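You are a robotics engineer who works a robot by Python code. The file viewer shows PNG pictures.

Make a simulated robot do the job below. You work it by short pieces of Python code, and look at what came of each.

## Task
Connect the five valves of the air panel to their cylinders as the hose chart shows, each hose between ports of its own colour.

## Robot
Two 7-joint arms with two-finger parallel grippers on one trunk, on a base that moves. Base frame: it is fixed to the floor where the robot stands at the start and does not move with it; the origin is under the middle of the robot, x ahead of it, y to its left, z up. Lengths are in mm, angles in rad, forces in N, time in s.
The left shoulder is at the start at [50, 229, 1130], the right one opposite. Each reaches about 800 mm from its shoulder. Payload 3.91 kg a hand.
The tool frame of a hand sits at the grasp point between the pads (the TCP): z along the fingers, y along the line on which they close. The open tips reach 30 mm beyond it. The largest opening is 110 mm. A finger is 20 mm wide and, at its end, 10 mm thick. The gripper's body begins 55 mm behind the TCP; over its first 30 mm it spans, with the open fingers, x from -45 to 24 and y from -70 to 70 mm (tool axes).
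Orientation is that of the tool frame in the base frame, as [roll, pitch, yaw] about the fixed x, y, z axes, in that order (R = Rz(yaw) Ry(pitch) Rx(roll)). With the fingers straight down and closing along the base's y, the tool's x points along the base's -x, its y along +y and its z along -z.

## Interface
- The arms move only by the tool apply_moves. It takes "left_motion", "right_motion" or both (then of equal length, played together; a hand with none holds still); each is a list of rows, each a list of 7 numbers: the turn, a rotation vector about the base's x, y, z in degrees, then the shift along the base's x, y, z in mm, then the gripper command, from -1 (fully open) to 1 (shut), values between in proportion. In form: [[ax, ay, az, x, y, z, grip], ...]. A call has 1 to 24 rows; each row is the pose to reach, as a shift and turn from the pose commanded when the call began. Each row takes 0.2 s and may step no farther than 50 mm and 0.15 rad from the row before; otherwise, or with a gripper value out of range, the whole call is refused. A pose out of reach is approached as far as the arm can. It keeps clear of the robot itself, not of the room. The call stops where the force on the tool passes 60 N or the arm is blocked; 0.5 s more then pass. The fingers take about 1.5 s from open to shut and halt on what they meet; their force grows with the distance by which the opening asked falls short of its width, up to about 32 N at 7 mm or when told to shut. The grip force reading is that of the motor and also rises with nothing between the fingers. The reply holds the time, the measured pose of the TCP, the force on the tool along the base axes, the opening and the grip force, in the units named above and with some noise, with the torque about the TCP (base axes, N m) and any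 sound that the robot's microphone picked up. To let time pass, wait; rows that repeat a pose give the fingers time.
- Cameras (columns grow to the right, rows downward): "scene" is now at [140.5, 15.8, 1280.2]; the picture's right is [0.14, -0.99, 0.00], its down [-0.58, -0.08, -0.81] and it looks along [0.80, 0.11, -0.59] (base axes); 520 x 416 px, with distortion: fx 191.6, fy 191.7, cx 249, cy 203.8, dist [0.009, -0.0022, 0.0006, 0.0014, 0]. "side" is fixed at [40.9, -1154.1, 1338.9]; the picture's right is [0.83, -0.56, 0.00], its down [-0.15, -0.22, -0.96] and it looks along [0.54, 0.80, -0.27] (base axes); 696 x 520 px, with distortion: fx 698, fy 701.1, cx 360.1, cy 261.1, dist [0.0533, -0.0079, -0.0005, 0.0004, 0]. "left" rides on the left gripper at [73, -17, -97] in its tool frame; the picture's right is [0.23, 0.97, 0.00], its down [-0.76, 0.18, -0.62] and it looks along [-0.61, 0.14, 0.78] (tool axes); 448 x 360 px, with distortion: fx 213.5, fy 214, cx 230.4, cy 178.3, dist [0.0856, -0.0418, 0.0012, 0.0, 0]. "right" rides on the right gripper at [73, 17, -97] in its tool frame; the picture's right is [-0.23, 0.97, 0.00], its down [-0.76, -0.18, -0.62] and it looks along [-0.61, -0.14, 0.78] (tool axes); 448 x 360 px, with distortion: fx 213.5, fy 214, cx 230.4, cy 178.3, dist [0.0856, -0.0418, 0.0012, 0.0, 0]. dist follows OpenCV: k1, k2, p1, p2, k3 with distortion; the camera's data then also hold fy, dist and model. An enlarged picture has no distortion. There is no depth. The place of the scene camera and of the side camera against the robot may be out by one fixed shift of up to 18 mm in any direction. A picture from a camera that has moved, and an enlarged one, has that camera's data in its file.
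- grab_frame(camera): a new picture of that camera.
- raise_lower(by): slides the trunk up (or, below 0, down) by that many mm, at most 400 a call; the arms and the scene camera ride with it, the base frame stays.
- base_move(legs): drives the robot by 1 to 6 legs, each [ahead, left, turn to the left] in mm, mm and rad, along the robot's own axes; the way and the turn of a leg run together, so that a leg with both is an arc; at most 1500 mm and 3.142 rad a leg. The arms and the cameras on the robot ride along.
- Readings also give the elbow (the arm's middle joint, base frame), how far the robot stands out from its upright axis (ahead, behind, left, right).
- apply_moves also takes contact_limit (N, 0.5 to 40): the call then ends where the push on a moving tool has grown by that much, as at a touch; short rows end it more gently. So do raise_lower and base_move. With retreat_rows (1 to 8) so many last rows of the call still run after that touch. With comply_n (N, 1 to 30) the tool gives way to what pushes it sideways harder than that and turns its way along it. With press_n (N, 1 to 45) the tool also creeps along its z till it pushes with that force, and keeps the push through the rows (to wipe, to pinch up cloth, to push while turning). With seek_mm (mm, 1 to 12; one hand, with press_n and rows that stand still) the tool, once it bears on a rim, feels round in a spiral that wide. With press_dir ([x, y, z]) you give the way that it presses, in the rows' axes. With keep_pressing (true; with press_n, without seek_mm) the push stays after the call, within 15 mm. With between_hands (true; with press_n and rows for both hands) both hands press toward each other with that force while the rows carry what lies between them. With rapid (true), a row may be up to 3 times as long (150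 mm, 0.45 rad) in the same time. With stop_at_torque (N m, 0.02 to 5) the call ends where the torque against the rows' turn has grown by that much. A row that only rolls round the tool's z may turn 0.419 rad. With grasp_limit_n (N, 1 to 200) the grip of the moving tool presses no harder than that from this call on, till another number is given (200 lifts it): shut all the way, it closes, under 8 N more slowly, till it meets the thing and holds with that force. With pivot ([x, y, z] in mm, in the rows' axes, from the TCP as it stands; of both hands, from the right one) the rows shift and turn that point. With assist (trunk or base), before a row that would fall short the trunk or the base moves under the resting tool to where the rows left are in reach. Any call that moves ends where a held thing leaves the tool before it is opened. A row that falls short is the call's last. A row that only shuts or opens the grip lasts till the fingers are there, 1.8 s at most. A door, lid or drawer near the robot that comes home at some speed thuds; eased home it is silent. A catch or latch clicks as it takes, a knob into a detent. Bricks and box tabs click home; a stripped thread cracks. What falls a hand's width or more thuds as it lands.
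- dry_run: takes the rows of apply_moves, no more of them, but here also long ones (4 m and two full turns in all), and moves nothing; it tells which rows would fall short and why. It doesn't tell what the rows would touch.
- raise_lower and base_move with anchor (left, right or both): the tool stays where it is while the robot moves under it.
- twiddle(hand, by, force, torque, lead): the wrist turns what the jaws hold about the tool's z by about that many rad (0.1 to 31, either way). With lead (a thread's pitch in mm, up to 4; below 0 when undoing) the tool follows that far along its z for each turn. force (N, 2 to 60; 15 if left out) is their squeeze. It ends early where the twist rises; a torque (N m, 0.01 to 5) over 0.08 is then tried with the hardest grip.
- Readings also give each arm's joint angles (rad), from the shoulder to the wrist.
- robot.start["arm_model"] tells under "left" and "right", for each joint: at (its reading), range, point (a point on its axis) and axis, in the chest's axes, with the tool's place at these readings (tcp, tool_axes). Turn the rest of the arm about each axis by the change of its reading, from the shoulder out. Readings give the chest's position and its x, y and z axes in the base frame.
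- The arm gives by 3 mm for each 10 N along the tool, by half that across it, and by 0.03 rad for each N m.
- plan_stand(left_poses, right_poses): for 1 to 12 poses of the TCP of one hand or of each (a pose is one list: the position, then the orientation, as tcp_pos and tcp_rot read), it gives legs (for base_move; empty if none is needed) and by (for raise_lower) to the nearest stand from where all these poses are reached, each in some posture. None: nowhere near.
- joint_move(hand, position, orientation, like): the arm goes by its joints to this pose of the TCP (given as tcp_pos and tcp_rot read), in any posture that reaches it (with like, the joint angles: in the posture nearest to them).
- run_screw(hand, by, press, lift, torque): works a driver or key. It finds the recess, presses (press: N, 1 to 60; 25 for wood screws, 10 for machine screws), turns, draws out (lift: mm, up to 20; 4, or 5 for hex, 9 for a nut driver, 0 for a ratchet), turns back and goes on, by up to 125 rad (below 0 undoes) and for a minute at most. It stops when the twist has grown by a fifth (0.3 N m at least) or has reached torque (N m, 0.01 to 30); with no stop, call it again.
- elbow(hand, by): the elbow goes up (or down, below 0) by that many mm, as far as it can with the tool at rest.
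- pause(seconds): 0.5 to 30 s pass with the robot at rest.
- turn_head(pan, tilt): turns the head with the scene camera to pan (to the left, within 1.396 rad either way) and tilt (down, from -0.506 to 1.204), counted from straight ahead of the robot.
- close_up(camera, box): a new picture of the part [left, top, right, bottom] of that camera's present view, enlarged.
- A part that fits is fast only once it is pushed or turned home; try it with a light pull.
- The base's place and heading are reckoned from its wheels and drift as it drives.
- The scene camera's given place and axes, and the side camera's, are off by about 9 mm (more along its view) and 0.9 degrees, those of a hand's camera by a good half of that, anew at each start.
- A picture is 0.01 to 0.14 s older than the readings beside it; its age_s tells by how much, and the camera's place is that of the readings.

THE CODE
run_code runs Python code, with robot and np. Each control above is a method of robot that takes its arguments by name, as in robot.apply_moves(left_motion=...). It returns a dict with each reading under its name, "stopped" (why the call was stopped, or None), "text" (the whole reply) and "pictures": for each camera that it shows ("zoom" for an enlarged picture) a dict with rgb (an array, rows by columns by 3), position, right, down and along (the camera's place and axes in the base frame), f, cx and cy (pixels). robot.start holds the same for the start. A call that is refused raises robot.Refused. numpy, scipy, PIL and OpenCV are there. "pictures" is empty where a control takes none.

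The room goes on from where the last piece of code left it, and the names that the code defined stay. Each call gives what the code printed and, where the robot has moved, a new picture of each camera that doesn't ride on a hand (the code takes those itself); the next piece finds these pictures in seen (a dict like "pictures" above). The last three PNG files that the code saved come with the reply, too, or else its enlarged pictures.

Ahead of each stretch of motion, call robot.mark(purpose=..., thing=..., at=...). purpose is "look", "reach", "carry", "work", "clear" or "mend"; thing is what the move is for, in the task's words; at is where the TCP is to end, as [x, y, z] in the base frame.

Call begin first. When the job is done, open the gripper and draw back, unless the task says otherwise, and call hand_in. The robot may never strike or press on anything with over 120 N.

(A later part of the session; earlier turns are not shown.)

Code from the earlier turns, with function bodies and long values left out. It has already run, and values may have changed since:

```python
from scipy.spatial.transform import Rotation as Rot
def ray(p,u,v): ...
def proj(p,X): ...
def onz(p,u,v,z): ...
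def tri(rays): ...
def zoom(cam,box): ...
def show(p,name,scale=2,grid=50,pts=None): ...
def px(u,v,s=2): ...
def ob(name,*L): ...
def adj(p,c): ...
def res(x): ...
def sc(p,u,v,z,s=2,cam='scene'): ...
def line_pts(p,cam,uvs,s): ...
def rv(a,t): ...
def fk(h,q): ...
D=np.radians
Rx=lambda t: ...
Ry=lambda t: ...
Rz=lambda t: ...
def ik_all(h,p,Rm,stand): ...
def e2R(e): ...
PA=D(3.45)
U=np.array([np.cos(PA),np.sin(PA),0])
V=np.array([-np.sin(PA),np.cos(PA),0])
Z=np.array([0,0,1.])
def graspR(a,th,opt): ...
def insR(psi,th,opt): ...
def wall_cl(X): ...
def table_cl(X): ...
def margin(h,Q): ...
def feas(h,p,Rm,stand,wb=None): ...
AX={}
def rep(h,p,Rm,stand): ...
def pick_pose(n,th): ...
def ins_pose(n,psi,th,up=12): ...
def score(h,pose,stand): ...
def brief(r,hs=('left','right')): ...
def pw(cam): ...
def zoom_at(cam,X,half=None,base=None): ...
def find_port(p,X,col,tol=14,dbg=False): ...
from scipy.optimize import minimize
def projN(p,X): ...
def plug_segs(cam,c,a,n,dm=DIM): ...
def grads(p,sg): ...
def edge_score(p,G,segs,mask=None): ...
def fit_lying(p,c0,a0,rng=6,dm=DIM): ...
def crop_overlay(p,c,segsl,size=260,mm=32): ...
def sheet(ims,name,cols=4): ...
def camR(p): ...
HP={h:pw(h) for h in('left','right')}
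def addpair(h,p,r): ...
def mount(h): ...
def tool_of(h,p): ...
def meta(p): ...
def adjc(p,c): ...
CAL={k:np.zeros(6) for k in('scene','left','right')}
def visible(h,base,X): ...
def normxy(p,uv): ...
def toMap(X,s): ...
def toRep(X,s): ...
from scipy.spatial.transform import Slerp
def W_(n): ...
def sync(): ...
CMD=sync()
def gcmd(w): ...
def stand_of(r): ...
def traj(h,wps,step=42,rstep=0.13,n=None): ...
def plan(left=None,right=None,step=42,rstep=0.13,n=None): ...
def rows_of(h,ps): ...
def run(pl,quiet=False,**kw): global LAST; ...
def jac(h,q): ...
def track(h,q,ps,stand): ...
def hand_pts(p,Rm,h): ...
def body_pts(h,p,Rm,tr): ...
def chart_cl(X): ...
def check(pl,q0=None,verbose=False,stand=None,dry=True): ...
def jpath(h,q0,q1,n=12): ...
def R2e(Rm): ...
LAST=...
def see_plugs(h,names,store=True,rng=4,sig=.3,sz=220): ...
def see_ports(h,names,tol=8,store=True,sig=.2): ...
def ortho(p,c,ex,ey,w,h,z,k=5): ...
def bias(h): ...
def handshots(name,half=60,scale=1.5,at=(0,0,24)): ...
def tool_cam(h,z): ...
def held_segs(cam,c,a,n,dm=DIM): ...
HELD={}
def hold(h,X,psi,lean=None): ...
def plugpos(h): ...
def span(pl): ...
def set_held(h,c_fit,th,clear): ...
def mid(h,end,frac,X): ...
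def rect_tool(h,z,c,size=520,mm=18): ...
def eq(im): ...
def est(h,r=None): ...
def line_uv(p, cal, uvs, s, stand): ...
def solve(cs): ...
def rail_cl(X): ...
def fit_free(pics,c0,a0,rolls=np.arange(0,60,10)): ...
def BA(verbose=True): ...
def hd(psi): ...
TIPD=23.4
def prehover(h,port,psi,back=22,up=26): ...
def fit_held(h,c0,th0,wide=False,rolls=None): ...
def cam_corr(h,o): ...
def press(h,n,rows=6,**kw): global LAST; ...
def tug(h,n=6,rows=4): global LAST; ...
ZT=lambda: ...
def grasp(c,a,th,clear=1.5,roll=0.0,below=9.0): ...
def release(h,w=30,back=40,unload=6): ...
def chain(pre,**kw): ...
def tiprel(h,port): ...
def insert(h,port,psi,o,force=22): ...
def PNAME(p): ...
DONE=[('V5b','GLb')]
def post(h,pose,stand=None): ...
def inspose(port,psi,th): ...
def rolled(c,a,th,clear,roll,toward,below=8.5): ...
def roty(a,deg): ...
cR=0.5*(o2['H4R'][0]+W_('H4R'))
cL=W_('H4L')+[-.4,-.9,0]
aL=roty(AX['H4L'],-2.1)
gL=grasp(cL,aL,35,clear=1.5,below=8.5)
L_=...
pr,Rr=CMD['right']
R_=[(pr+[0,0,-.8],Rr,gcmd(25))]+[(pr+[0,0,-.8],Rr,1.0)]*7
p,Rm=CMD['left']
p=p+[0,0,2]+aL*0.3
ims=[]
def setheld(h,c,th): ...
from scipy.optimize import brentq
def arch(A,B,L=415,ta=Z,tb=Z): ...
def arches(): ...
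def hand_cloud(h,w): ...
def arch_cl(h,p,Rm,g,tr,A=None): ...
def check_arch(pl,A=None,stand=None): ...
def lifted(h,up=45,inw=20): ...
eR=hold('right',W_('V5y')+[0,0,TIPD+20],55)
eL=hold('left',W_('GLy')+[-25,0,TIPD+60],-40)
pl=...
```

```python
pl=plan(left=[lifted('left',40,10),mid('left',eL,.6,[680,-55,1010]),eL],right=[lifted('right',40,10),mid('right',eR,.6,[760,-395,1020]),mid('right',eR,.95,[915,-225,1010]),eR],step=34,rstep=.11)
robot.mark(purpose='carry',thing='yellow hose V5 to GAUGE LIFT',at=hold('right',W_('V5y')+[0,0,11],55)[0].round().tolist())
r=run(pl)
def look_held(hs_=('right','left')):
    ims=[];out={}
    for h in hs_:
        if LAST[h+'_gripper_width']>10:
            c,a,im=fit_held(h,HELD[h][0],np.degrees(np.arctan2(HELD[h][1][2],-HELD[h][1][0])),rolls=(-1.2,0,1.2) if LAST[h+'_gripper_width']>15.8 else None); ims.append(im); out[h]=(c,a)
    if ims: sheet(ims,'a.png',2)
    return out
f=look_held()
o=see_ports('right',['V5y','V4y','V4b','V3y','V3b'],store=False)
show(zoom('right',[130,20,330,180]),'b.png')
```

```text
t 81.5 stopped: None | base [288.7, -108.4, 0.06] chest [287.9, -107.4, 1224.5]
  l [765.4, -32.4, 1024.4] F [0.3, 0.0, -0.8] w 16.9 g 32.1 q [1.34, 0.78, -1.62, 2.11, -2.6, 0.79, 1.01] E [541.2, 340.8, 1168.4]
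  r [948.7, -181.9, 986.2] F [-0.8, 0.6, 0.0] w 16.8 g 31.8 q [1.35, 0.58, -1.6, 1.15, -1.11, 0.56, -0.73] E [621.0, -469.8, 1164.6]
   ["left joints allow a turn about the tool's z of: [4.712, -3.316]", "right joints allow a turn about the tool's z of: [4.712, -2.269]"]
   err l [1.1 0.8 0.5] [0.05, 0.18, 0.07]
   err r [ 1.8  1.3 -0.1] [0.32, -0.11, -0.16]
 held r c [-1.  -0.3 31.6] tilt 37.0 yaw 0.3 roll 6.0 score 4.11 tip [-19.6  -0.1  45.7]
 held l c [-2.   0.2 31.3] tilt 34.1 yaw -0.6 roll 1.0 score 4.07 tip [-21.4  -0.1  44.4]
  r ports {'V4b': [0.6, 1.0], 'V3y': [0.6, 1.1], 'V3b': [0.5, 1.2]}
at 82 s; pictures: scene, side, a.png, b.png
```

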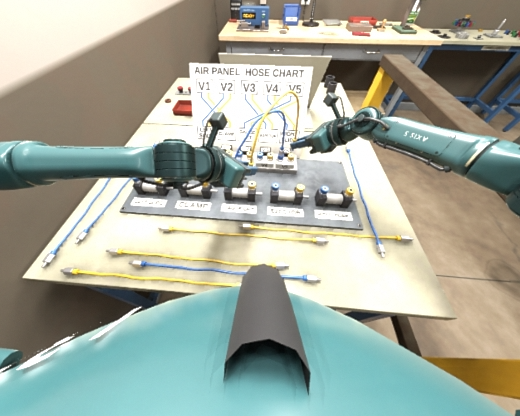

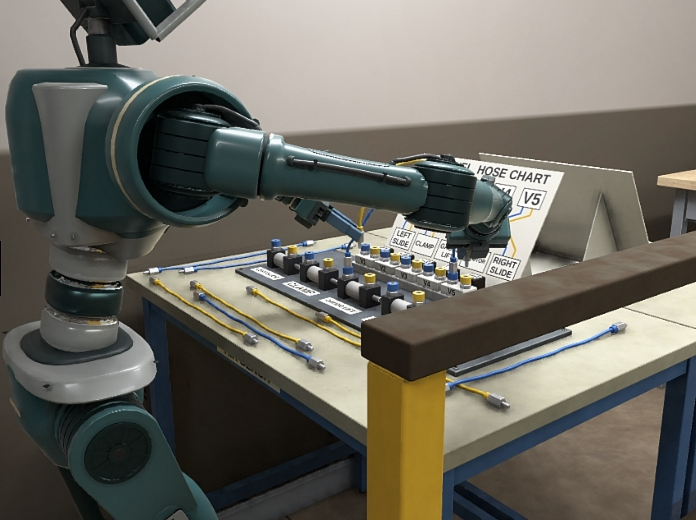

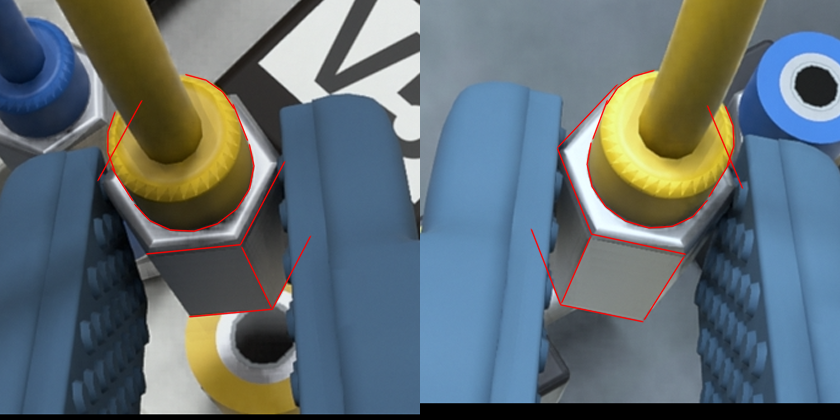

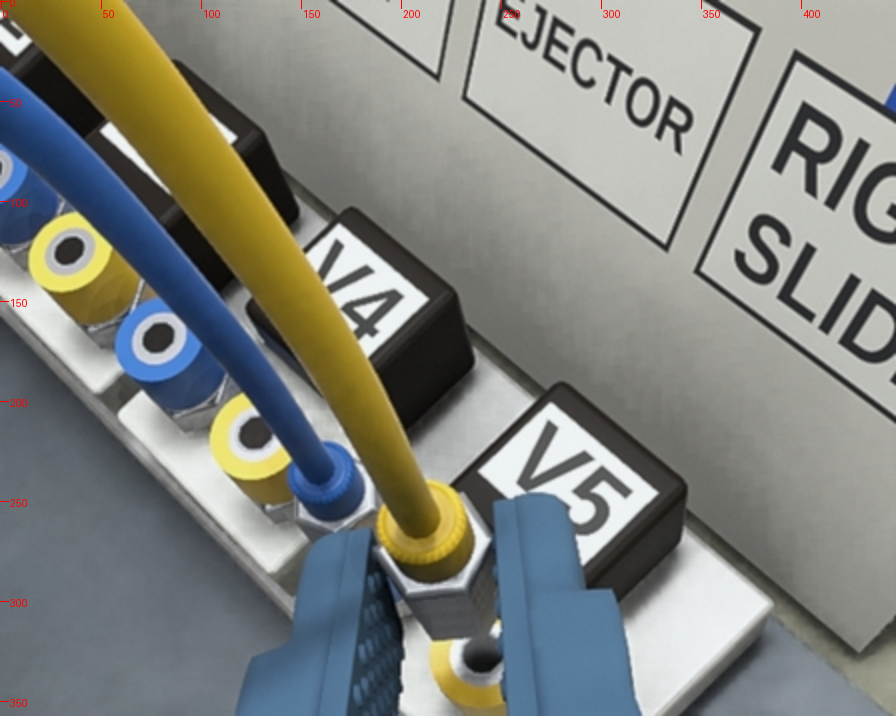

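```python
setheld('right',(-.5,30.7),37.5); setheld('left',(-1.5,30.6),34.6)
ok=insert('right','V5y',55,o); print(ok)
```

```text
corr [-1.4 -1.4  0. ]
t 83.7 stopped: stopped in row 6 (right hand): the force on the tool changed by as much as was asked; the commanded pose now lies on the row's line, as far along as the tool got | base [288.7, -108.3, 0.06] chest [287.9, -107.3, 1224.4]
  r [947.1, -184.2, 962.7] F [-0.2, 0.0, -0.2] w 16.8 g 31.8 q [1.29, 0.57, -1.57, 1.13, -1.1, 0.53, -0.79] E [621.0, -469.2, 1151.5]
   ["right joints allow a turn about the tool's z of: [4.887, -2.269]", "stopped in row 6 (right hand): the force on the tool changed by as much as was asked; the commanded pose now lies on the row's line, as far along as the tool got"]
   err r [-0.   0.2  5.8] [0.12, -0.53, -0.21]
 tip rel [-1.  -1.  -3.7]
t 85.3 stopped: None | base [288.7, -108.4, 0.06] chest [285.3, -106.9, 1223.8]
  r [948.2, -183.0, 952.6] F [-0.9, -1.9, 18.2] w 16.8 g 32.5 q [1.25, 0.56, -1.53, 1.09, -1.08, 0.53, -0.86] E [617.4, -464.8, 1139.1]
   ["right joints allow a turn about the tool's z of: [4.887, -2.094]", 'heard: snap']
 tip rel [  0.7   1.5 -13. ]
t 86.5 stopped: None | base [288.8, -108.3, 0.06] chest [288.7, -106.7, 1223.9]
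  r [948.4, -181.6, 954.1] F [4.0, 1.7, -4.8] w 16.9 g 32.3 q [1.28, 0.56, -1.56, 1.11, -1.1, 0.54, -0.8] E [618.5, -463.3, 1143.8]
   ["right joints allow a turn about the tool's z of: [4.887, -2.269]"]
   rose 0.9
 tip rel [ -0.3   0.5 -12.9]
True
at 86 s; pictures: scene, side
```

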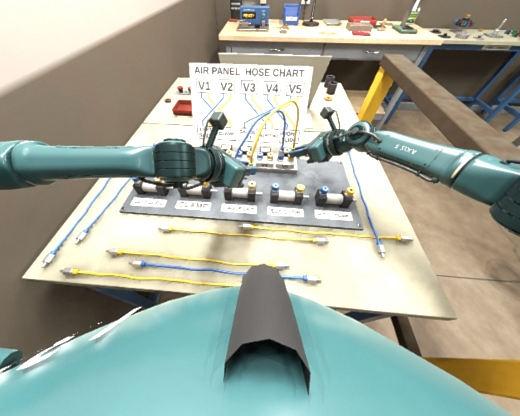

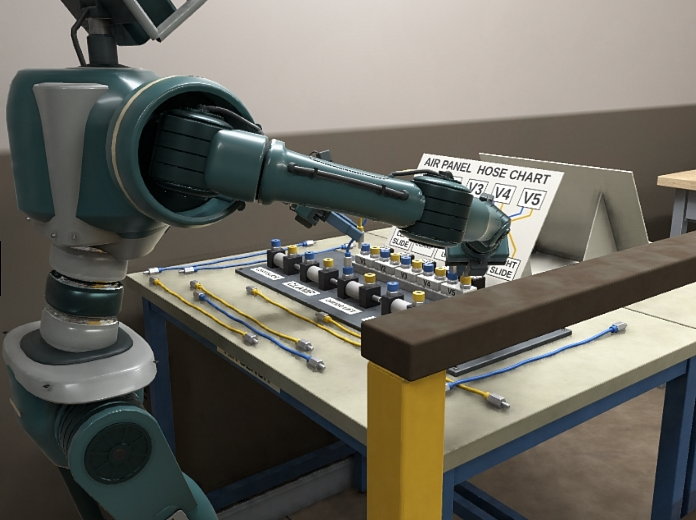

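```python
pre,out=release('right',w=28,unload=3)
gR=grasp(W_('H3R'),AX['H3R'],30,clear=2,below=8.5)
Rw=Slerp([0,1],Rot.from_matrix([out[1],gR[1]]))
eL=hold('left',W_('GLy')+[0,0,TIPD+18],-39)
pl=chain({'right':pre},left=[eL],right=[out,(np.array([800,-275,1030.]),Rw(.45).as_matrix(),gcmd(28)),(np.array([680,-270,1010.]),Rw(.85).as_matrix(),gcmd(26))]); check(pl,dry=True); check_arch(pl)
fin={'left':pl['left']+[hold('left',W_('GLy')+[0,0,11],-39)]}; check(fin,dry=False); check_arch(fin)
```

```text
rows 16 arm-arm 93@15
 l err 0.0 margin 0.19(j5@15) wall 117 rail 505 chart 135 chest 159 lowest 986 q_end [1.13, 0.73, -1.5, 1.98, -2.67, 0.75, 0.92] E [ 535.9  329.  1121.8]
 r err 0.1 margin 0.43(j4@15) wall 665 rail 57 chart 84 chest 163 lowest 957 q_end [1.89, 0.63, -2.05, 2.08, -1.57, 1.5, -0.09] E [ 611.9 -485.9 1297.9]
 dry: every row is in reach
 arch l [42, 42, 42, 41, 40, 39, 38, 37, 36, 34, 32, 28, 25, 23, 20, 19] (19, 'body', 'V5b-GLb')
 arch r [24, 24, 24, 31, 59, 86, 112, 136, 158, 156, 153, 154, 159, 167, 174, 177] (24, 'fing', 'V5b-GLb')
rows 17 arm-arm 147@15
 l err 0.1 margin 0.12(j5@16) wall 117 rail 505 chart 135 chest 159 lowest 956 q_end [1.03, 0.71, -1.46, 1.93, -2.74, 0.72, 0.89] E [ 527.1  324.1 1097.4]
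 arch l [42, 42, 42, 41, 40, 39, 38, 37, 36, 34, 32, 28, 25, 23, 20, 19, 12] (12, 'body', 'V5b-GLb')
at 86 s; pictures: scene, side
```

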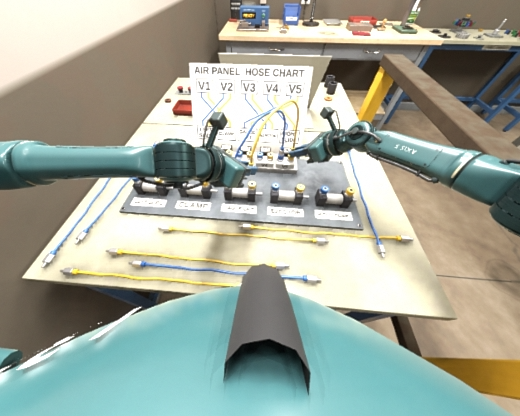

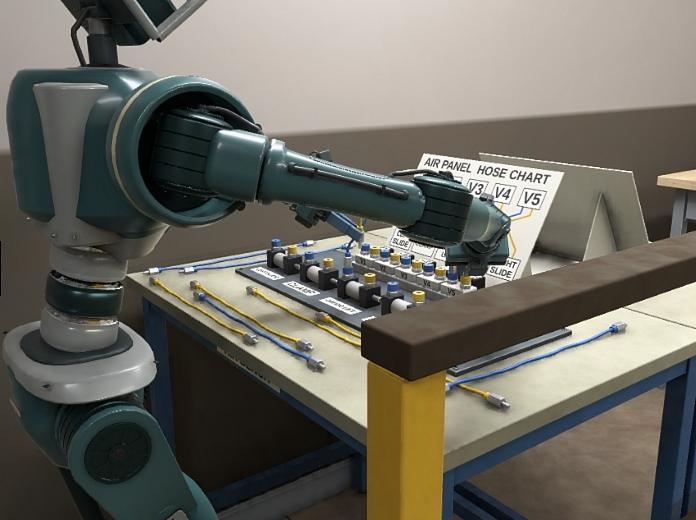

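```python
DONE.append(('V5y','GLy'))
eL=hold('left',W_('GLy')+[0,0,TIPD+18],-42)
pl=chain({'right':pre},left=[eL],right=[out,(np.array([800,-285,1030.]),Rw(.45).as_matrix(),gcmd(28)),(np.array([680,-285,1010.]),Rw(.85).as_matrix(),gcmd(26))])
robot.mark(purpose='carry',thing='yellow hose to GAUGE LIFT yellow port',at=hold('left',W_('GLy')+[0,0,11],-42)[0].round().tolist())
r=run(pl); CMD['right']=est('right')
f=look_held(('left',)); o=see_ports('left',['EJb','EJy','V5y','V4y','V4b'])
show(zoom('left',[130,20,330,180]),'b.png')
```

```text
t 90.3 stopped: None | base [288.7, -108.4, 0.06] chest [286.8, -106.4, 1226.4]
  l [792.5, -32.6, 984.8] F [-0.6, -0.2, -0.6] w 16.9 g 32.0 q [1.25, 0.74, -1.64, 1.95, -2.65, 0.64, 0.95] E [539.2, 332.9, 1148.9]
  r [679.8, -286.4, 1012.2] F [-0.4, -0.1, -0.8] w 26.6 g 0.1 q [1.86, 0.7, -2.02, 2.1, -1.6, 1.54, -0.12] E [603.0, -499.0, 1288.0]
   ["left joints allow a turn about the tool's z of: [4.363, -3.316]", "right joints allow a turn about the tool's z of: [3.142, -2.793]"]
   err l [ 1.7  1.5 -0.9] [-0.09, -0.1, 0.02]
   err r [ 0.2 -1.7  4.5] [0.21, 0.06, -0.07]
 held l c [-2.1  0.2 31.4] tilt 34.1 yaw -0.5 roll 1.0 score 4.37 tip [-21.5   0.   44.6]
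  l ports {'EJb': [0.8, 1.1], 'EJy': [0.9, 0.8], 'V4y': [1.1, 1.3]}
at 90 s; pictures: scene, side, a.png, b.png
```

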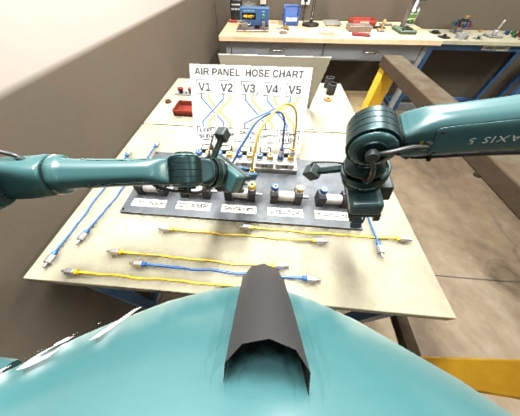

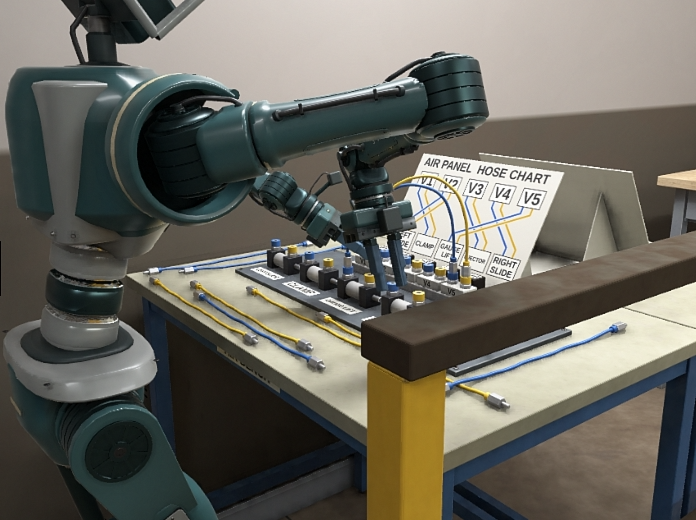

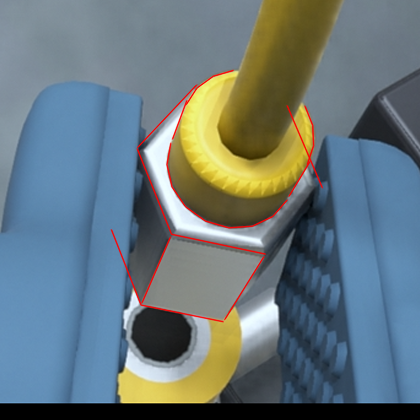

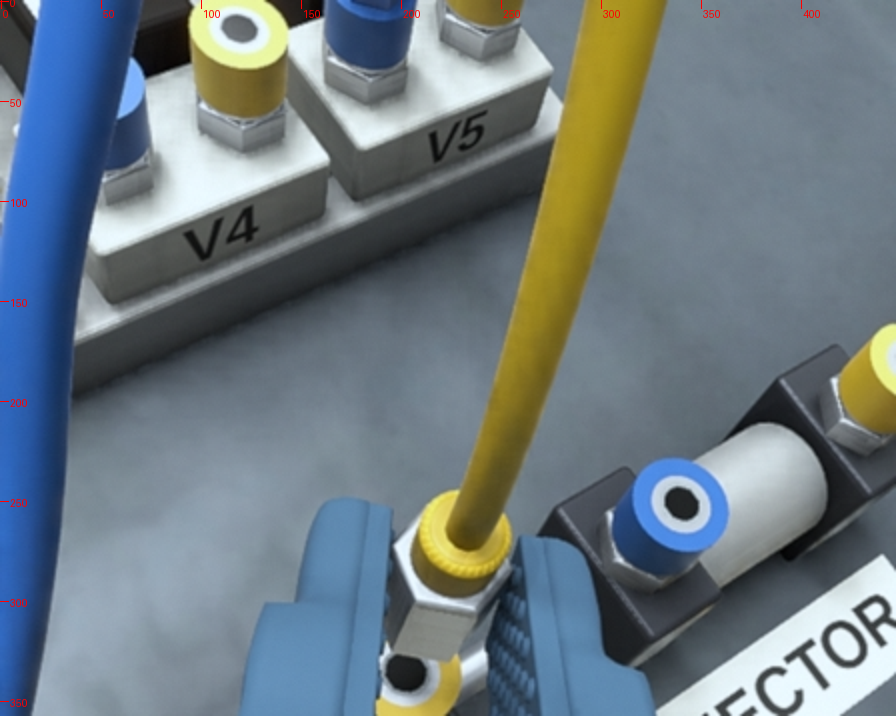

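```python
def hole_corr(h,port,show_=True):
    """find the target hole under the held plug; returns the correction to the map target, in commanded coordinates"""
    T,Rt=CMD[h]; Te,_=est(h); X=W_(port)+[0,0,(T-Te)[2]*.7]; Xt=Rt.T@(X-T); Rm,t=mount(h)
    base=dict(HP[h]); base['position']=t; base['right'],base['down'],base['along']=Rm.T
    u,v=proj(adjc(base,CAL[h]),Xt); z=tool_cam(h,zoom(h,[round(u-38),round(v-38),round(u+38),round(v+23)]))
    G=grads(z,1.5); hz=Rt[:,2]*[1,1,0]; hz/=np.linalg.norm(hz); lat=np.cross(Z,hz)
    def segs(d):
        S=[]; an=np.linspace(-2.2,2.2,15)
        for r_,w in((3.75,1),(6.4,.6)):
            P=[Rt.T@(X+[d[0],d[1],0]+r_*(-np.cos(a)*hz+np.sin(a)*lat)-T) for a in an]; S+=[(P[i],P[i+1],w) for i in range(14)]
        return S
    f=lambda d:-edge_score(z,G,segs(d)); g=np.arange(-3.5,3.6,.5); d=min(([i,j] for i in g for j in g),key=f)
    s=minimize(f,d,method='Nelder-Mead',options=dict(initial_simplex=np.array(d)+np.r_[np.zeros((1,2)),np.eye(2)*.25],xatol=.02)); d=np.r_[s.x,0]
    print(' hole corr',d,'score',round(-s.fun,2)); return d,crop_overlay(z,Xt,segs(d),420,20)
dc,im=hole_corr('left','GLy'); print(cam_corr('left',o),(CMD['left'][0]-est('left')[0])); sheet([im],'a.png',1)
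```

```text
hole corr [-1.3 -0.4  0. ] score 4.38
[-0.6 -0.9  0. ] [-2.1 -0.6  0.4]
at 90 s; pictures: a.png
```

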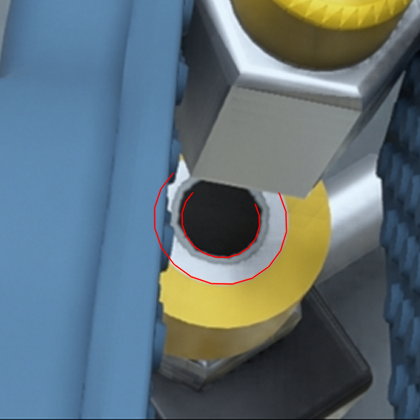

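```python
def insert(h,port,psi,dc,force=22):
    P=W_(port)+dc; z0=tiprel(h,port)[2]
    robot.mark(purpose='work',thing='push the plug home in port '+PNAME(port),at=hold(h,P+[0,0,11],psi)[0].round().tolist())
    zs=list(np.linspace(z0,-9,int(np.ceil((z0+9)/5))+1)[1:])
    r=run({h:[hold(h,P+[0,0,TIPD+z],psi) for z in zs]},contact_limit=6,quiet=True)
    t=tiprel(h,port); print(' tip rel',t)
    if t[2]>-2.8: print('ON THE RIM'); return False
    r=press(h,force,rows=7); t=tiprel(h,port); print(' tip rel',t); snap='snap' in r['text']
    if not snap: print('NO SNAP'); return False
    r=tug(h,5,3); t=tiprel(h,port); print(' tip rel',t)
    return t[2]<-10
ok=insert('left','GLy',-42,dc); print(ok)
S2=pw('scene'); show(adjc(zoom('scene',[200,90,330,194]),CAL['scene']),'a.png')
```

```text
t 92.2 stopped: stopped in row 6 (left hand): the force on the tool changed by as much as was asked; the commanded pose now lies on the row's line, as far along as the tool got | base [288.7, -108.4, 0.06] chest [287.1, -106.3, 1226.3]
  l [789.7, -33.2, 960.3] F [0.4, -0.4, -3.7] w 16.9 g 32.2 q [1.18, 0.73, -1.62, 1.92, -2.71, 0.62, 0.96] E [538.5, 330.7, 1133.2]
   ["left joints allow a turn about the tool's z of: [4.189, -3.316]", "stopped in row 6 (left hand): the force on the tool changed by as much as was asked; the commanded pose now lies on the row's line, as far along as the tool got"]
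   err l [1.  0.5 3.1] [-0.08, 0.19, 0.05]
 tip rel [-0.3 -0.5 -6.2]
t 93.8 stopped: None | base [288.7, -108.4, 0.06] chest [286.0, -108.3, 1226.8]
  l [790.9, -32.9, 953.0] F [-0.9, 2.6, 20.0] w 16.9 g 31.8 q [1.13, 0.73, -1.6, 1.9, -2.78, 0.59, 0.96] E [535.5, 326.7, 1119.4]
   ["left joints allow a turn about the tool's z of: [4.189, -3.491]", 'heard: snap']
 tip rel [  1.3  -1.2 -13.2]
t 94.7 stopped: None | base [288.8, -108.4, 0.06] chest [286.6, -107.9, 1225.5]
  l [790.5, -33.2, 954.2] F [0.5, 0.8, -5.0] w 16.9 g 32.5 q [1.16, 0.72, -1.61, 1.91, -2.71, 0.62, 0.94] E [538.4, 325.8, 1125.5]
   ["left joints allow a turn about the tool's z of: [4.189, -3.316]"]
   rose 2.1
 tip rel [  0.1  -0.2 -12. ]
True
at 95 s; pictures: scene, side, a.png
```

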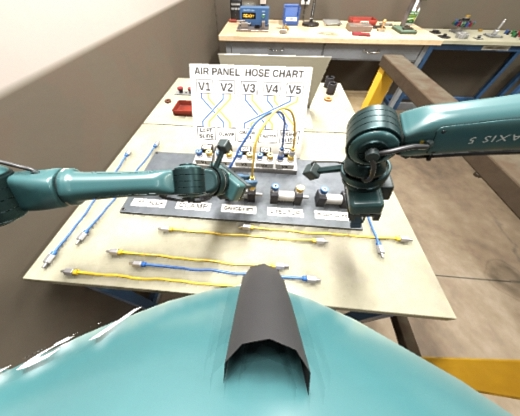

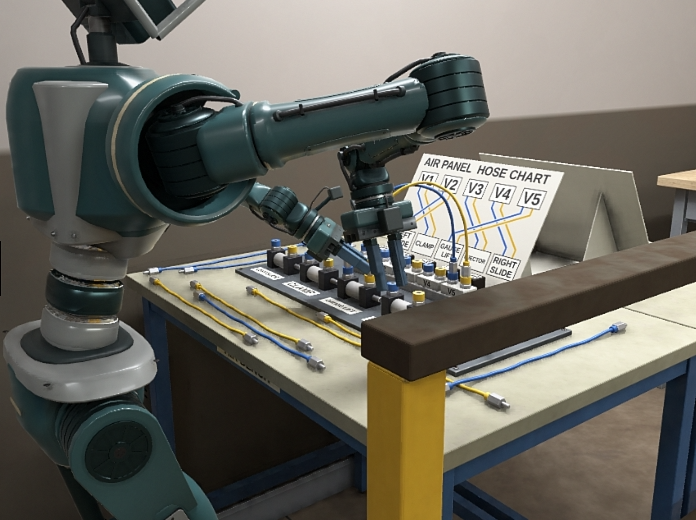

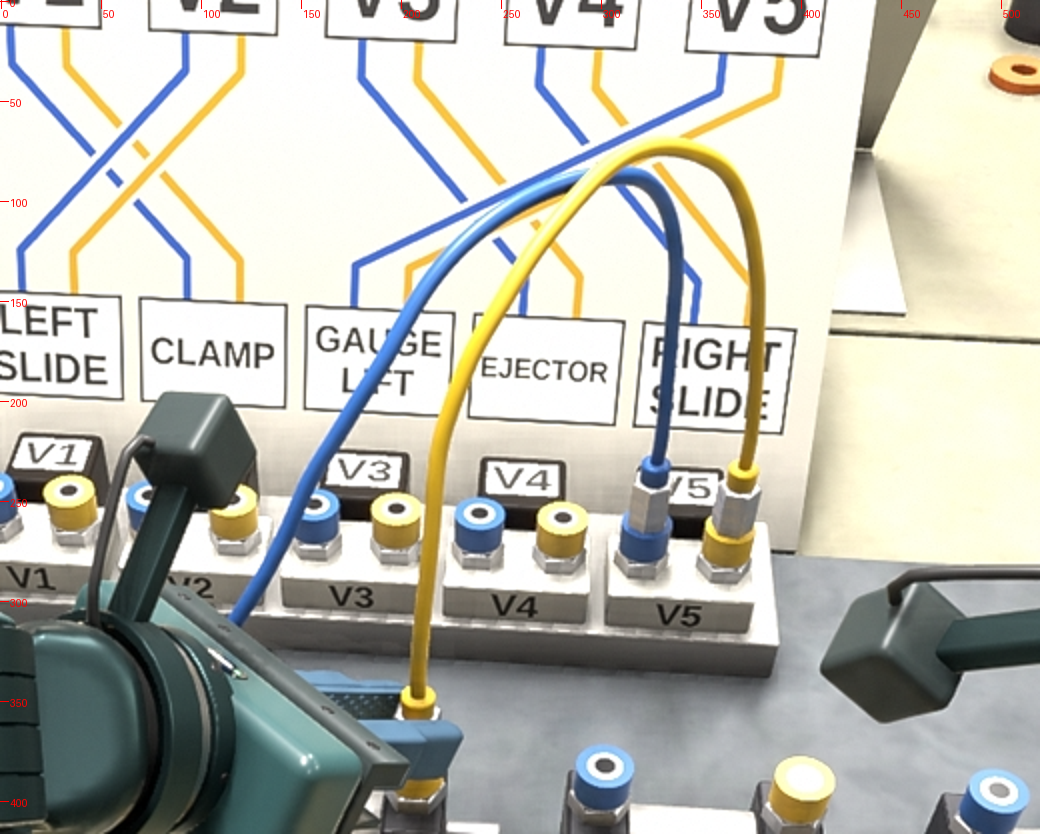

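```python
order=[('V5b','GLb'),('V5y','GLy'),('V4y','RSy'),('V4b','RSb'),('V3y','EJy'),('V3b','EJb'),('V2y','LSy'),('V2b','LSb'),('V1y','CLy'),('V1b','CLb')]
def evalpose(h,port,psi,th,stand,A,up=0):
    p,Rm=inspose(port,psi,th); p=p+[0,0,up]; Q,E=feas(h,p,Rm,stand,1)
    if len(Q)==0: return None
    k=(Q[:,2]<0)&(E[:,2]>stand[3]-130)
    if not k.any(): return None
    Q=Q[k];E=E[k]; i=np.argmin(np.abs(Q[:,2]+1.6)); Wr=p-190*Rm[:,2]
    return Q[i],arch_cl(h,p,Rm,.5,(0,0,E[i],Wr),A),(chart_cl(hand_pts(p,Rm,h)[0])-hand_pts(p,Rm,h)[1]).min()
for i,(vp,cp) in enumerate(order):
    if i<2: continue
    A={a+b:arch(W_(a)+[0,0,31],W_(b)+[0,0,31]) for a,b in order[:i]}
    for th in(40,):
        s=f'{vp} th{th}: '
        for psi in(-45,-55,-65,-75,-85):
            e=evalpose('left',vp,psi,th,(400,-107,PA,1200),A); s+=f'| {psi}: '+(f'{e[1][0]} {e[1][1]}' if e else 'none')+' '
            p,Rm=inspose(vp,psi,th); Wr=p-190*Rm[:,2]; s+='d%d '%np.linalg.norm(Wr-[324,123,1215])
        print(s)
    s=f'   {cp}: '
    for psi in(-20,0,15,30,45,60):
        e=evalpose('right',cp,psi,32,(330,-107,PA,1220),A); s+=f'| {psi}: '+(f'{e[1][0]} {e[1][1]} q5 {e[0][4]:.1f} q6 {e[0][5]:.1f}' if e else 'none')+' '
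    print(s)
```

```text
V4y th40: | -45: -30 wrist d536 | -55: -3 fore d553 | -65: 24 wrist d574 | -75: 27 fing d598 | -85: 29 fing d625 
   RSy: | -20: none | 0: none | 15: none | 30: 203 fing q5 2.2 q6 0.7 | 45: none | 60: 206 fing q5 1.2 q6 0.8 
V4b th40: | -45: -5 wrist d528 | -55: 19 wrist d546 | -65: 24 fing d568 | -75: 27 fing d594 | -85: 29 fing d621 
   RSb: | -20: 47 fing q5 -2.8 q6 1.6 | 0: none | 15: none | 30: 25 body q5 2.8 q6 0.6 | 45: 10 body q5 -2.5 q6 0.2 | 60: -2 body q5 -0.1 q6 0.2 
V3y th40: | -45: 10 body d522 | -55: 22 fing d542 | -65: 24 fing d565 | -75: 27 fing d591 | -85: 29 fing d619 
   EJy: | -20: 44 fing q5 -2.8 q6 1.8 | 0: none | 15: none | 30: none | 45: 10 body q5 2.7 q6 0.4 | 60: 0 body q5 -1.5 q6 0.2 
V3b th40: | -45: 18 fing d519 | -55: 22 fing d540 | -65: 24 fing d564 | -75: 27 fing d591 | -85: 29 fing d619 
   EJb: | -20: 34 body q5 -2.8 q6 1.9 | 0: 40 fing q5 -2.8 q6 1.5 | 15: none | 30: none | 45: 6 body q5 2.8 q6 0.6 | 60: -3 body q5 -2.3 q6 0.2 
V2y th40: | -45: 18 fing d518 | -55: 22 fing d540 | -65: 24 fing d566 | -75: 27 fing d593 | -85: 29 fing d621 
   LSy: | -20: none | 0: none | 15: none | 30: none | 45: none | 60: 69 fore q5 -2.6 q6 0.6 
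V2b th40: | -45: -42 fore d520 | -55: -23 fore d543 | -65: 2 fore d569 | -75: 22 fore d597 | -85: 29 fing d625 
   LSb: | -20: none | 0: none | 15: none | 30: none | 45: none | 60: none 
V1y th40: | -45: -27 fore d524 | -55: -36 wrist d549 | -65: -15 fore d575 | -75: 1 fore d603 | -85: 11 fore d631 
   CLy: | -20: none | 0: 40 fing q5 -2.8 q6 1.6 | 15: 36 fing q5 -2.8 q6 1.4 | 30: 22 body q5 -2.8 q6 1.0 | 45: none | 60: -3 body q5 -2.6 q6 0.6 
V1b th40: | -45: -43 wrist d531 | -55: -16 wrist d556 | -65: 7 fore d583 | -75: 23 fore d611 | -85: 29 fing d640 
   CLb: | -20: none | 0: none | 15: none | 30: 22 body q5 -2.8 q6 1.0 | 45: 5 body q5 -2.8 q6 0.7 | 60: -2 body q5 -2.6 q6 0.6
at 95 s; pictures: none, as the robot has not moved
```

```python
def scene_plug(n,rng=3):
    S2=pw('scene'); z=adjc(zoom_at('scene',W_(n),base=adjc(S2,CAL['scene'])),CAL['scene']); c,a=fit_lying(z,W_(n),AX[n],rng=rng)
    print(' scene',n,c-W_(n),np.degrees(np.arctan2(np.cross(AX[n],a)[2],AX[n]@a)).round(1)); return c,a,crop_overlay(z,c,plug_segs(z['position'],c,a,Z),300)
def sl(R0,R1,f): return Slerp([0,1],Rot.from_matrix([R0,R1]))(f).as_matrix()
c,a,im=scene_plug('H3L')
gL=grasp(c,a,40,clear=2.2,below=8.5); gR=grasp(W_('H3R'),AX['H3R'],40,clear=2.2,below=8.5)
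pre,out=release('left',w=28,unload=3)
pl=chain({'left':pre},left=[out,(np.array([660,130,1000.]),sl(out[1],gL[1],.45),gcmd(28)),(gL[0]+[0,-10,90],sl(out[1],gL[1],.92),gcmd(28)),(gL[0]+[0,0,35],gL[1],gcmd(28))],
  right=[(np.array([660,-260,1000.]),sl(CMD['right'][1],gR[1],.3),gcmd(27)),(gR[0]+[0,-15,75],sl(CMD['right'][1],gR[1],.9),gcmd(27)),(gR[0]+[0,0,35],gR[1],gcmd(27))]); check(pl,dry=False); check_arch(pl)
```

```text
scene H3L [-0.1 -0.2  0. ] 0.6
rows 20 arm-arm 57@19
 l err 0.0 margin 0.14(j4@15) wall 35 rail 505 chart 135 chest 141 lowest 918 q_end [1.53, 1.04, -2.17, 2.22, -2.18, 1.77, -0.24] E [ 477.2  392.8 1206.8]
 r err 0.0 margin 0.27(j2@19) wall 484 rail 160 chart 135 chest 92 lowest 918 q_end [1.58, -0.13, -2.12, 1.69, -1.46, 1.7, 0.22] E [ 651.3 -258.1 1219.2]
 arch l [7, 7, 7, 11, 22, 26, 42, 66, 92, 118, 135, 143, 154, 167, 181, 194, 202, 204, 203, 204] (7, 'body', 'V5b-GLb')
 arch r [147, 147, 147, 146, 144, 142, 142, 143, 145, 149, 153, 159, 160, 161, 162, 161, 159, 158, 157, 157] (142, 'cam', 'V5y-GLy')
at 95 s; pictures: 479_zoom.png
```

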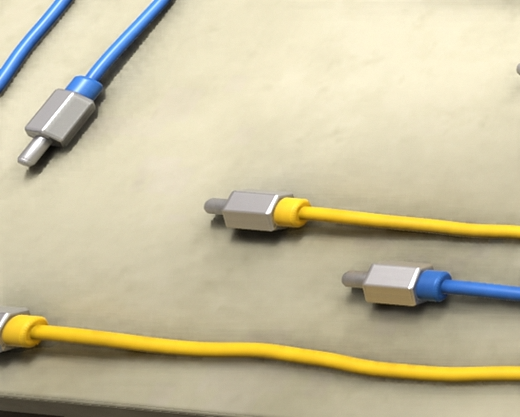

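```python
pl=chain({'left':pre},left=[out,(np.array([680,140,985.]),sl(out[1],gL[1],.45),gcmd(28)),(gL[0]+[22,-15,65],sl(out[1],gL[1],.9),gcmd(28)),(gL[0]+[0,0,35],gL[1],gcmd(28))],
  right=[(np.array([660,-260,1000.]),sl(CMD['right'][1],gR[1],.3),gcmd(27)),(gR[0]+[0,-15,75],sl(CMD['right'][1],gR[1],.9),gcmd(27)),(gR[0]+[0,0,35],gR[1],gcmd(27))])
robot.mark(purpose='reach',thing='yellow hose for V4 to RIGHT SLIDE',at=gL[0].round().tolist())
r=run(pl); CMD['left']=est('left')
def aim(h,n,c0,a0,rng=3,w=0.6):
    """the lying plug as this hand's camera sees it, in commanded coordinates, blended with the map"""
    base=HP[h]; d=np.linalg.norm(c0-base['position']); z=zoom_at(h,c0,half=max(37,213*42/d),base=adjc(base,CAL[h]))
    T,Rt=CMD[h]; Te,_=est(h); zt=tool_cam(h,z); zc=dict(zt); zc['position']=np.array([T[0],T[1],(T[2]+Te[2])/2])+Rt@zt['position']
    for k in('right','down','along'): zc[k]=Rt@zt[k]
    c,a=fit_lying(zc,c0,a0,rng=rng); print(' aim',h[0],n,(c-c0)[:2],'yaw',np.degrees(np.arctan2(np.cross(a0,a)[2],a0@a)).round(1),'z err',(Te-T)[2].round(1))
    im=crop_overlay(zc,c,plug_segs(zc['position'],c,a,Z),420,40); a=a*w+a0*(1-w)
    return c*w+c0*(1-w)+[0,0,(T-Te)[2]*.5],a/np.linalg.norm(a),im
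cL,aL,i1=aim('left','H3L',c,a); cR,aR,i2=aim('right','H3R',W_('H3R'),AX['H3R']); sheet([i1,i2],'a.png',2)
```

```text
t 99.3 stopped: None | base [288.7, -108.4, 0.06] chest [286.6, -107.2, 1236.7]
  l [569.6, 272.8, 918.4] F [-0.5, -0.3, 0.6] w 28.0 g 0.1 q [1.55, 1.02, -2.23, 2.22, -2.19, 1.74, -0.21] E [483.7, 388.9, 1220.4]
  r [598.6, -131.2, 915.7] F [0.3, 0.1, -0.2] w 26.6 g 0.1 q [1.52, -0.11, -2.1, 1.67, -1.52, 1.73, 0.23] E [652.4, -260.4, 1212.1]
   ["left joints allow a turn about the tool's z of: [2.793, -3.316]", "right joints allow a turn about the tool's z of: [2.793, -3.142]"]
   err l [-1.6  0.4  4. ] [-0.09, -0.34, -0.17]
   err r [0.  1.  0.9] [0.23, 0.01, -0.27]
 aim l H3L [-0.2 -0.6] yaw -0.8 z err 0.0
 aim r H3R [-0.2 -1.8] yaw 3.1 z err 0.6
at 99 s; pictures: scene, side, a.png
```

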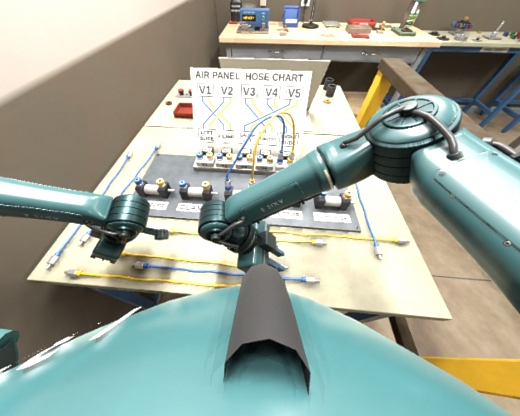

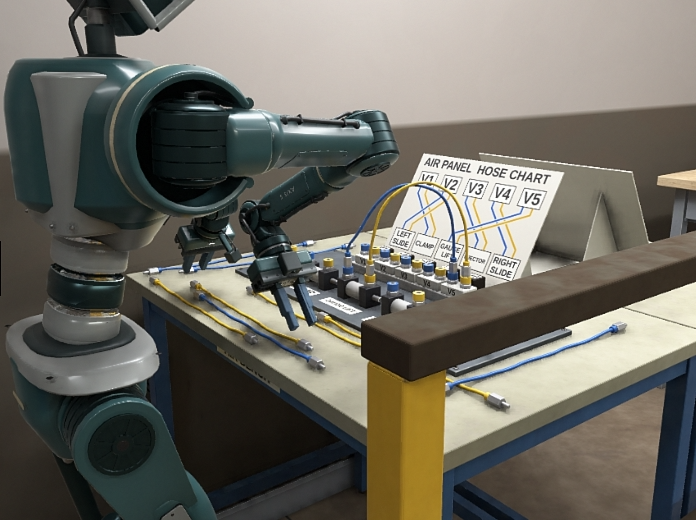

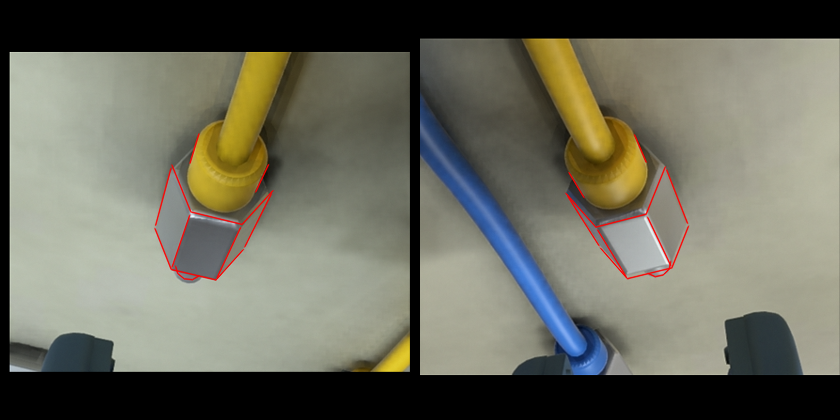

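```python
def descend(h,g,w=24,off=np.zeros(3)):
    p,Rm=g; p0,R0=CMD[h]
    return [(p0*.55+(p+off)*.45,sl(R0,Rm,.6),gcmd(w)),(p+off+[0,0,6],Rm,gcmd(w)),(p+off+[0,0,1],Rm,gcmd(w)),(p+off,Rm,gcmd(w)),(p+off,Rm,1.0),(p+off,Rm,1.0)]
def after_grasp(info):
    ims=[]
    for h,(cw,th) in info.items():
        T,Rt=CMD[h]; ce=Rt.T@(cw-T); ce[1]=0; c,a,im=fit_held(h,ce,th,rolls=(-1,0,1)); ims.append(im)
        cam=tool_cam(h,meta(HP[h]))['position']; vd=(c-cam)/np.linalg.norm(c-cam); n0=np.array([-np.sin(D(th)),0,-np.cos(D(th))])
        c2=c+vd*((ce-c)@n0/(vd@n0)); cf=.5*(c+c2); setheld(h,cf[[0,2]],th-.3)
        print('  expected',ce,'-> held',cf,'far corner below centre',round((np.array([-10,0,30])-cf)@HELD[h][1],1),'depth',round((cf-[10,0,30])@n0,1))
    sheet(ims,'a.png',2)
gL=grasp(cL,aL,40,clear=2.0,below=8.5); gR=grasp(cR,aR,40,clear=2.0,below=8.5)
r=run({'left':descend('left',gL,25),'right':descend('right',gR,23.5,U*1.0)})
after_grasp({'left':(cL,40),'right':(cR,40)})
```

```text
t 101.0 stopped: None | base [288.7, -108.3, 0.06] chest [286.8, -107.2, 1236.6]
  l [573.6, 271.7, 880.7] F [-0.4, 0.6, 0.4] w 16.9 g 31.8 q [1.45, 0.96, -2.24, 2.12, -2.24, 1.67, -0.18] E [497.0, 379.6, 1200.4]
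  r [596.9, -131.6, 881.0] F [-0.4, -0.5, -0.1] w 16.7 g 31.9 q [1.46, -0.14, -2.17, 1.61, -1.58, 1.68, 0.2] E [646.3, -253.8, 1191.0]
   ["left joints allow a turn about the tool's z of: [2.967, -3.491]", "right joints allow a turn about the tool's z of: [2.793, -3.142]"]
   err l [ 1.3 -0.2 -0.7] [-0.05, 0.21, -0.1]
   err r [-0.5  1.2  2.7] [0.17, 0.0, -0.21]
 held l c [-0.3 -0.1 29.9] tilt 40.3 yaw 0.0 roll -1.0 score 3.69 tip [-18.2  -0.   45. ]
  expected [ 0.7  0.  29.6] -> held [-0.7  0.  30.5] far corner below centre 6.8 depth 6.5
 held r c [ 1.4 -0.  29.8] tilt 40.5 yaw 0.1 roll 1.0 score 3.36 tip [-16.4  -0.   45. ]
  expected [ 0.8  0.  29.6] -> held [ 1.8  0.1 29. ] far corner below centre 9.7 depth 6.0
at 101 s; pictures: scene, side, a.png
```

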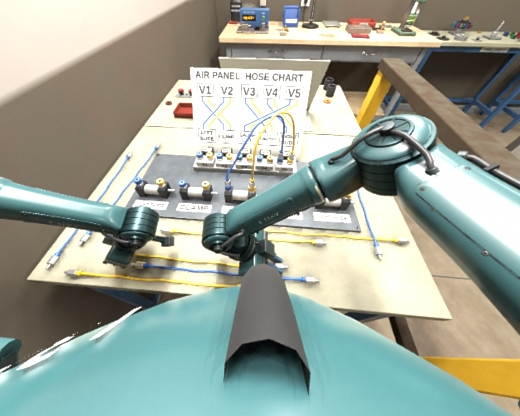

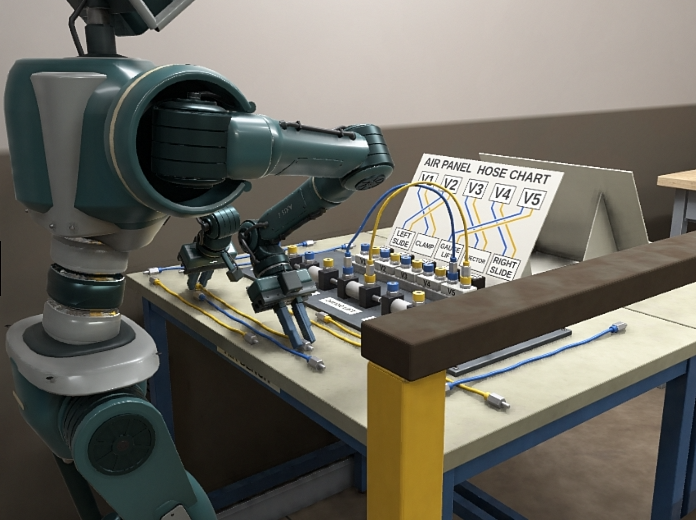

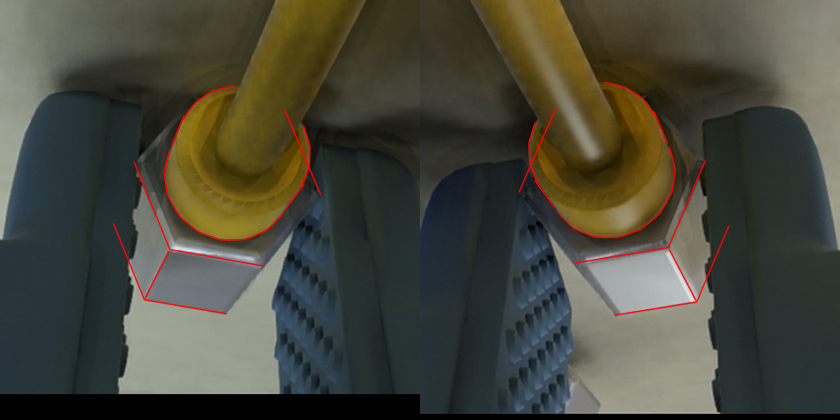

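```python
def hose_over(pl):
    """least distance of the carried hose (as an arch) from the standing ones, and whether it is above them"""
    N=len(next(iter(pl.values()))); ps={h:pl.get(h) or [(CMD[h][0],CMD[h][1],0)]*N for h in('left','right')}; A=np.vstack(list(arches().values())); out=[]
    for (p,Rm,g),(p2,R2,g2) in zip(ps['left'],ps['right']):
        a=Rm@HELD['left'][1]; b=R2@HELD['right'][1]; C=arch(p+Rm@HELD['left'][0]-20*a,p2+R2@HELD['right'][0]-20*b,ta=-a,tb=-b)
        dxy=np.linalg.norm(C[:,None,:2]-A[None,:,:2],axis=2); m=dxy<12
        out.append(int((C[:,None,2]-A[None,:,2])[m].min()) if m.any() else '-')
    print(' hose above arches',out)
eL=hold('left',W_('V4y')+[0,0,TIPD+18],-66); eR=hold('right',[805,-300,1075],45)
pl=plan(left=[lifted('left',40,8),mid('left',eL,.65,[720,215,1030]),mid('left',eL,1,[880,50,1070]),hold('left',W_('V4y')+V*20+[0,0,95],-66),eL],
        right=[lifted('right',40,8),mid('right',eR,.6,[660,-140,1030]),mid('right',eR,1,[740,-215,1120]),eR],step=34,rstep=.11); check(pl,verbose=False,dry=False); span(pl); check_arch(pl); hose_over(pl)
```

```text
rows 25 arm-arm 44@1
 l err 0.0 margin 0.22(j4@3) wall 27 rail 455 chart 100 chest 136 lowest 897 q_end [1.36, 0.24, -1.63, 0.84, -0.97, 0.68, -0.93] E [ 618.6  195.8 1172.2]
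 r err 0.0 margin 0.16(j4@17) wall 477 rail 96 chart 135 chest 94 lowest 895 q_end [1.6, 1.32, -1.68, 2.03, -1.51, 0.62, -0.12] E [ 464.5 -621.7 1237.2]
 hose need [398, 386, 377, 369, 363, 358, 354, 352, 350, 349, 348, 345, 336, 328, 322, 319, 318, 319, 320, 323, 323, 320, 317, 322, 326]
 arch l [206, 201, 197, 195, 193, 190, 188, 190, 193, 199, 206, 188, 160, 131, 104, 79, 60, 47, 44, 40, 22, 5, 0, 7, 21] (0, 'body', 'V5b-GLb')
 arch r [159, 159, 158, 157, 156, 155, 155, 155, 155, 156, 158, 160, 158, 155, 153, 154, 156, 159, 163, 167, 171, 176, 184, 192, 194] (153, 'fing', 'V5y-GLy')
 hose above arches ['-', '-', '-', '-', '-', '-', '-', '-', '-', '-', '-', '-', '-', '-', '-', 203, 143, 121, 98, 80, 67, 56, 43, 8, -5]
at 101 s; pictures: none, as the robot has not moved
```

```python
eL=hold('left',W_('V4y')+[0,0,TIPD+18],-69); eR=hold('right',[810,-280,1090],45)
pl=plan(left=[lifted('left',40,8),mid('left',eL,.65,[740,215,1030]),hold('left',[925,70,1050],-69),hold('left',W_('V4y')+V*35+[0,0,68],-69),eL],
        right=[lifted('right',40,8),mid('right',eR,.6,[670,-140,1030]),mid('right',eR,1,[760,-215,1120]),eR],step=34,rstep=.11); check(pl,dry=True); span(pl); check_arch(pl); hose_over(pl)
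```

```text
rows 25 arm-arm 44@1
 l err 0.0 margin 0.22(j4@3) wall 30 rail 455 chart 99 chest 136 lowest 897 q_end [1.36, 0.21, -1.62, 0.76, -0.9, 0.74, -1.04] E [ 620.4  187.5 1171.7]
 r err 0.0 margin 0.22(j4@17) wall 477 rail 100 chart 135 chest 95 lowest 894 q_end [1.62, 1.26, -1.66, 2.03, -1.55, 0.65, -0.02] E [ 480.5 -614.9 1240.6]
 dry: every row is in reach
 hose need [398, 386, 377, 370, 364, 359, 355, 353, 352, 351, 351, 350, 348, 346, 347, 349, 353, 355, 351, 345, 342, 336, 327, 320, 317]
 arch l [206, 201, 197, 194, 192, 187, 185, 185, 188, 193, 199, 187, 164, 142, 124, 111, 102, 98, 90, 70, 46, 31, 22, 14, 21] (14, 'body', 'V5b-GLb')
 arch r [159, 159, 158, 157, 155, 154, 152, 151, 151, 151, 151, 151, 152, 148, 145, 143, 144, 145, 148, 151, 154, 158, 165, 172, 175] (143, 'fing', 'V5y-GLy')
 hose above arches ['-', '-', '-', '-', '-', '-', '-', '-', '-', '-', '-', '-', '-', '-', '-', 151, 109, 94, 86, 78, 68, 51, 35, 9, -1]
at 101 s; pictures: scene, side
```

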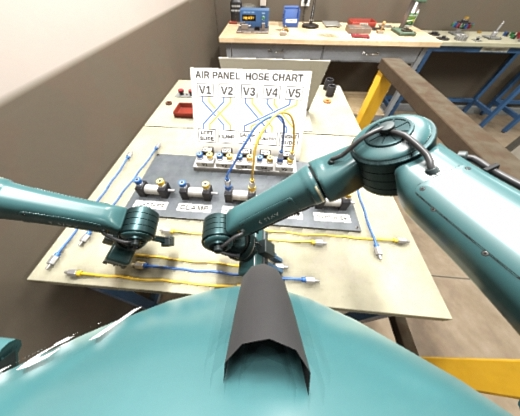

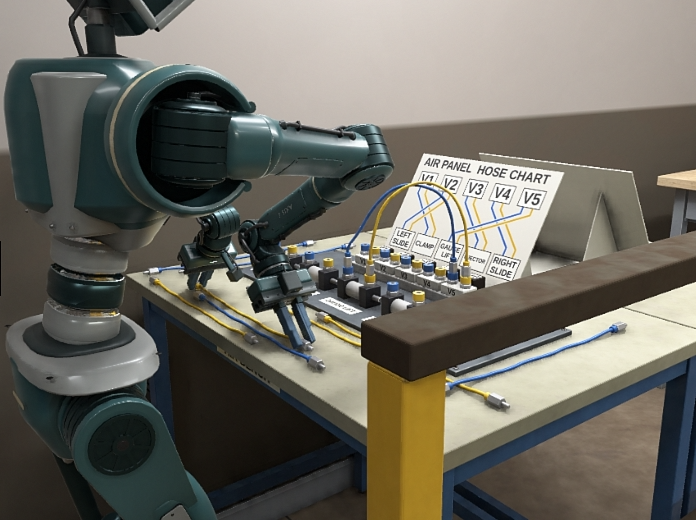

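```python
pl=plan(left=[lifted('left',40,8),mid('left',eL,.65,[740,215,1030]),hold('left',[925,70,1050],-69),hold('left',W_('V4y')+V*35+[0,0,68],-69),eL],
        right=[lifted('right',40,8),mid('right',eR,.6,[670,-140,1030]),mid('right',eR,1,[760,-215,1120]),eR],step=36,rstep=.117); print(len(pl['left']))
robot.mark(purpose='carry',thing='yellow hose V4 to RIGHT SLIDE',at=hold('left',W_('V4y')+[0,0,11],-69)[0].round().tolist())
r=run(pl)
f=look_held(); 
if not r['stopped']:
    dc,im=hole_corr('left','V4y'); sheet([im],'b.png',1)
show(zoom('side',[300,120,530,292]),'c.png',1.5)
```

```text
23
t 106.1 stopped: None | base [288.7, -108.3, 0.06] chest [286.8, -107.2, 1237.1]
  l [948.1, -70.3, 986.0] F [0.0, 0.3, -0.3] w 16.9 g 32.3 q [1.34, 0.2, -1.57, 0.74, -0.95, 0.76, -1.05] E [618.3, 183.4, 1166.6]
  r [793.8, -297.9, 1108.3] F [0.3, -0.2, -0.3] w 16.7 g 32.5 q [1.56, 1.26, -1.58, 2.04, -1.57, 0.67, -0.02] E [479.4, -615.7, 1234.9]
   ["left joints allow a turn about the tool's z of: [1.92, -4.538]", "right joints allow a turn about the tool's z of: [2.967, -2.967]"]
   err l [ 1.3 -0.3 -0.5] [-0.11, -0.06, -0.38]
   err r [ 0.2 -0.2  1.6] [0.0, -0.06, 0.13]
 held r c [ 1.2 -0.1 30.1] tilt 39.7 yaw -0.0 roll -0.0 score 4.15 tip [-16.8  -0.1  45. ]
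 held l c [-1.3  0.3 31.3] tilt 38.9 yaw 0.2 roll 0.0 score 4.58 tip [-19.5   0.3  46. ]
 hole corr [-1.7  0.4  0. ] score 4.29
at 106 s; pictures: scene, side, a.png, b.png, c.png
```

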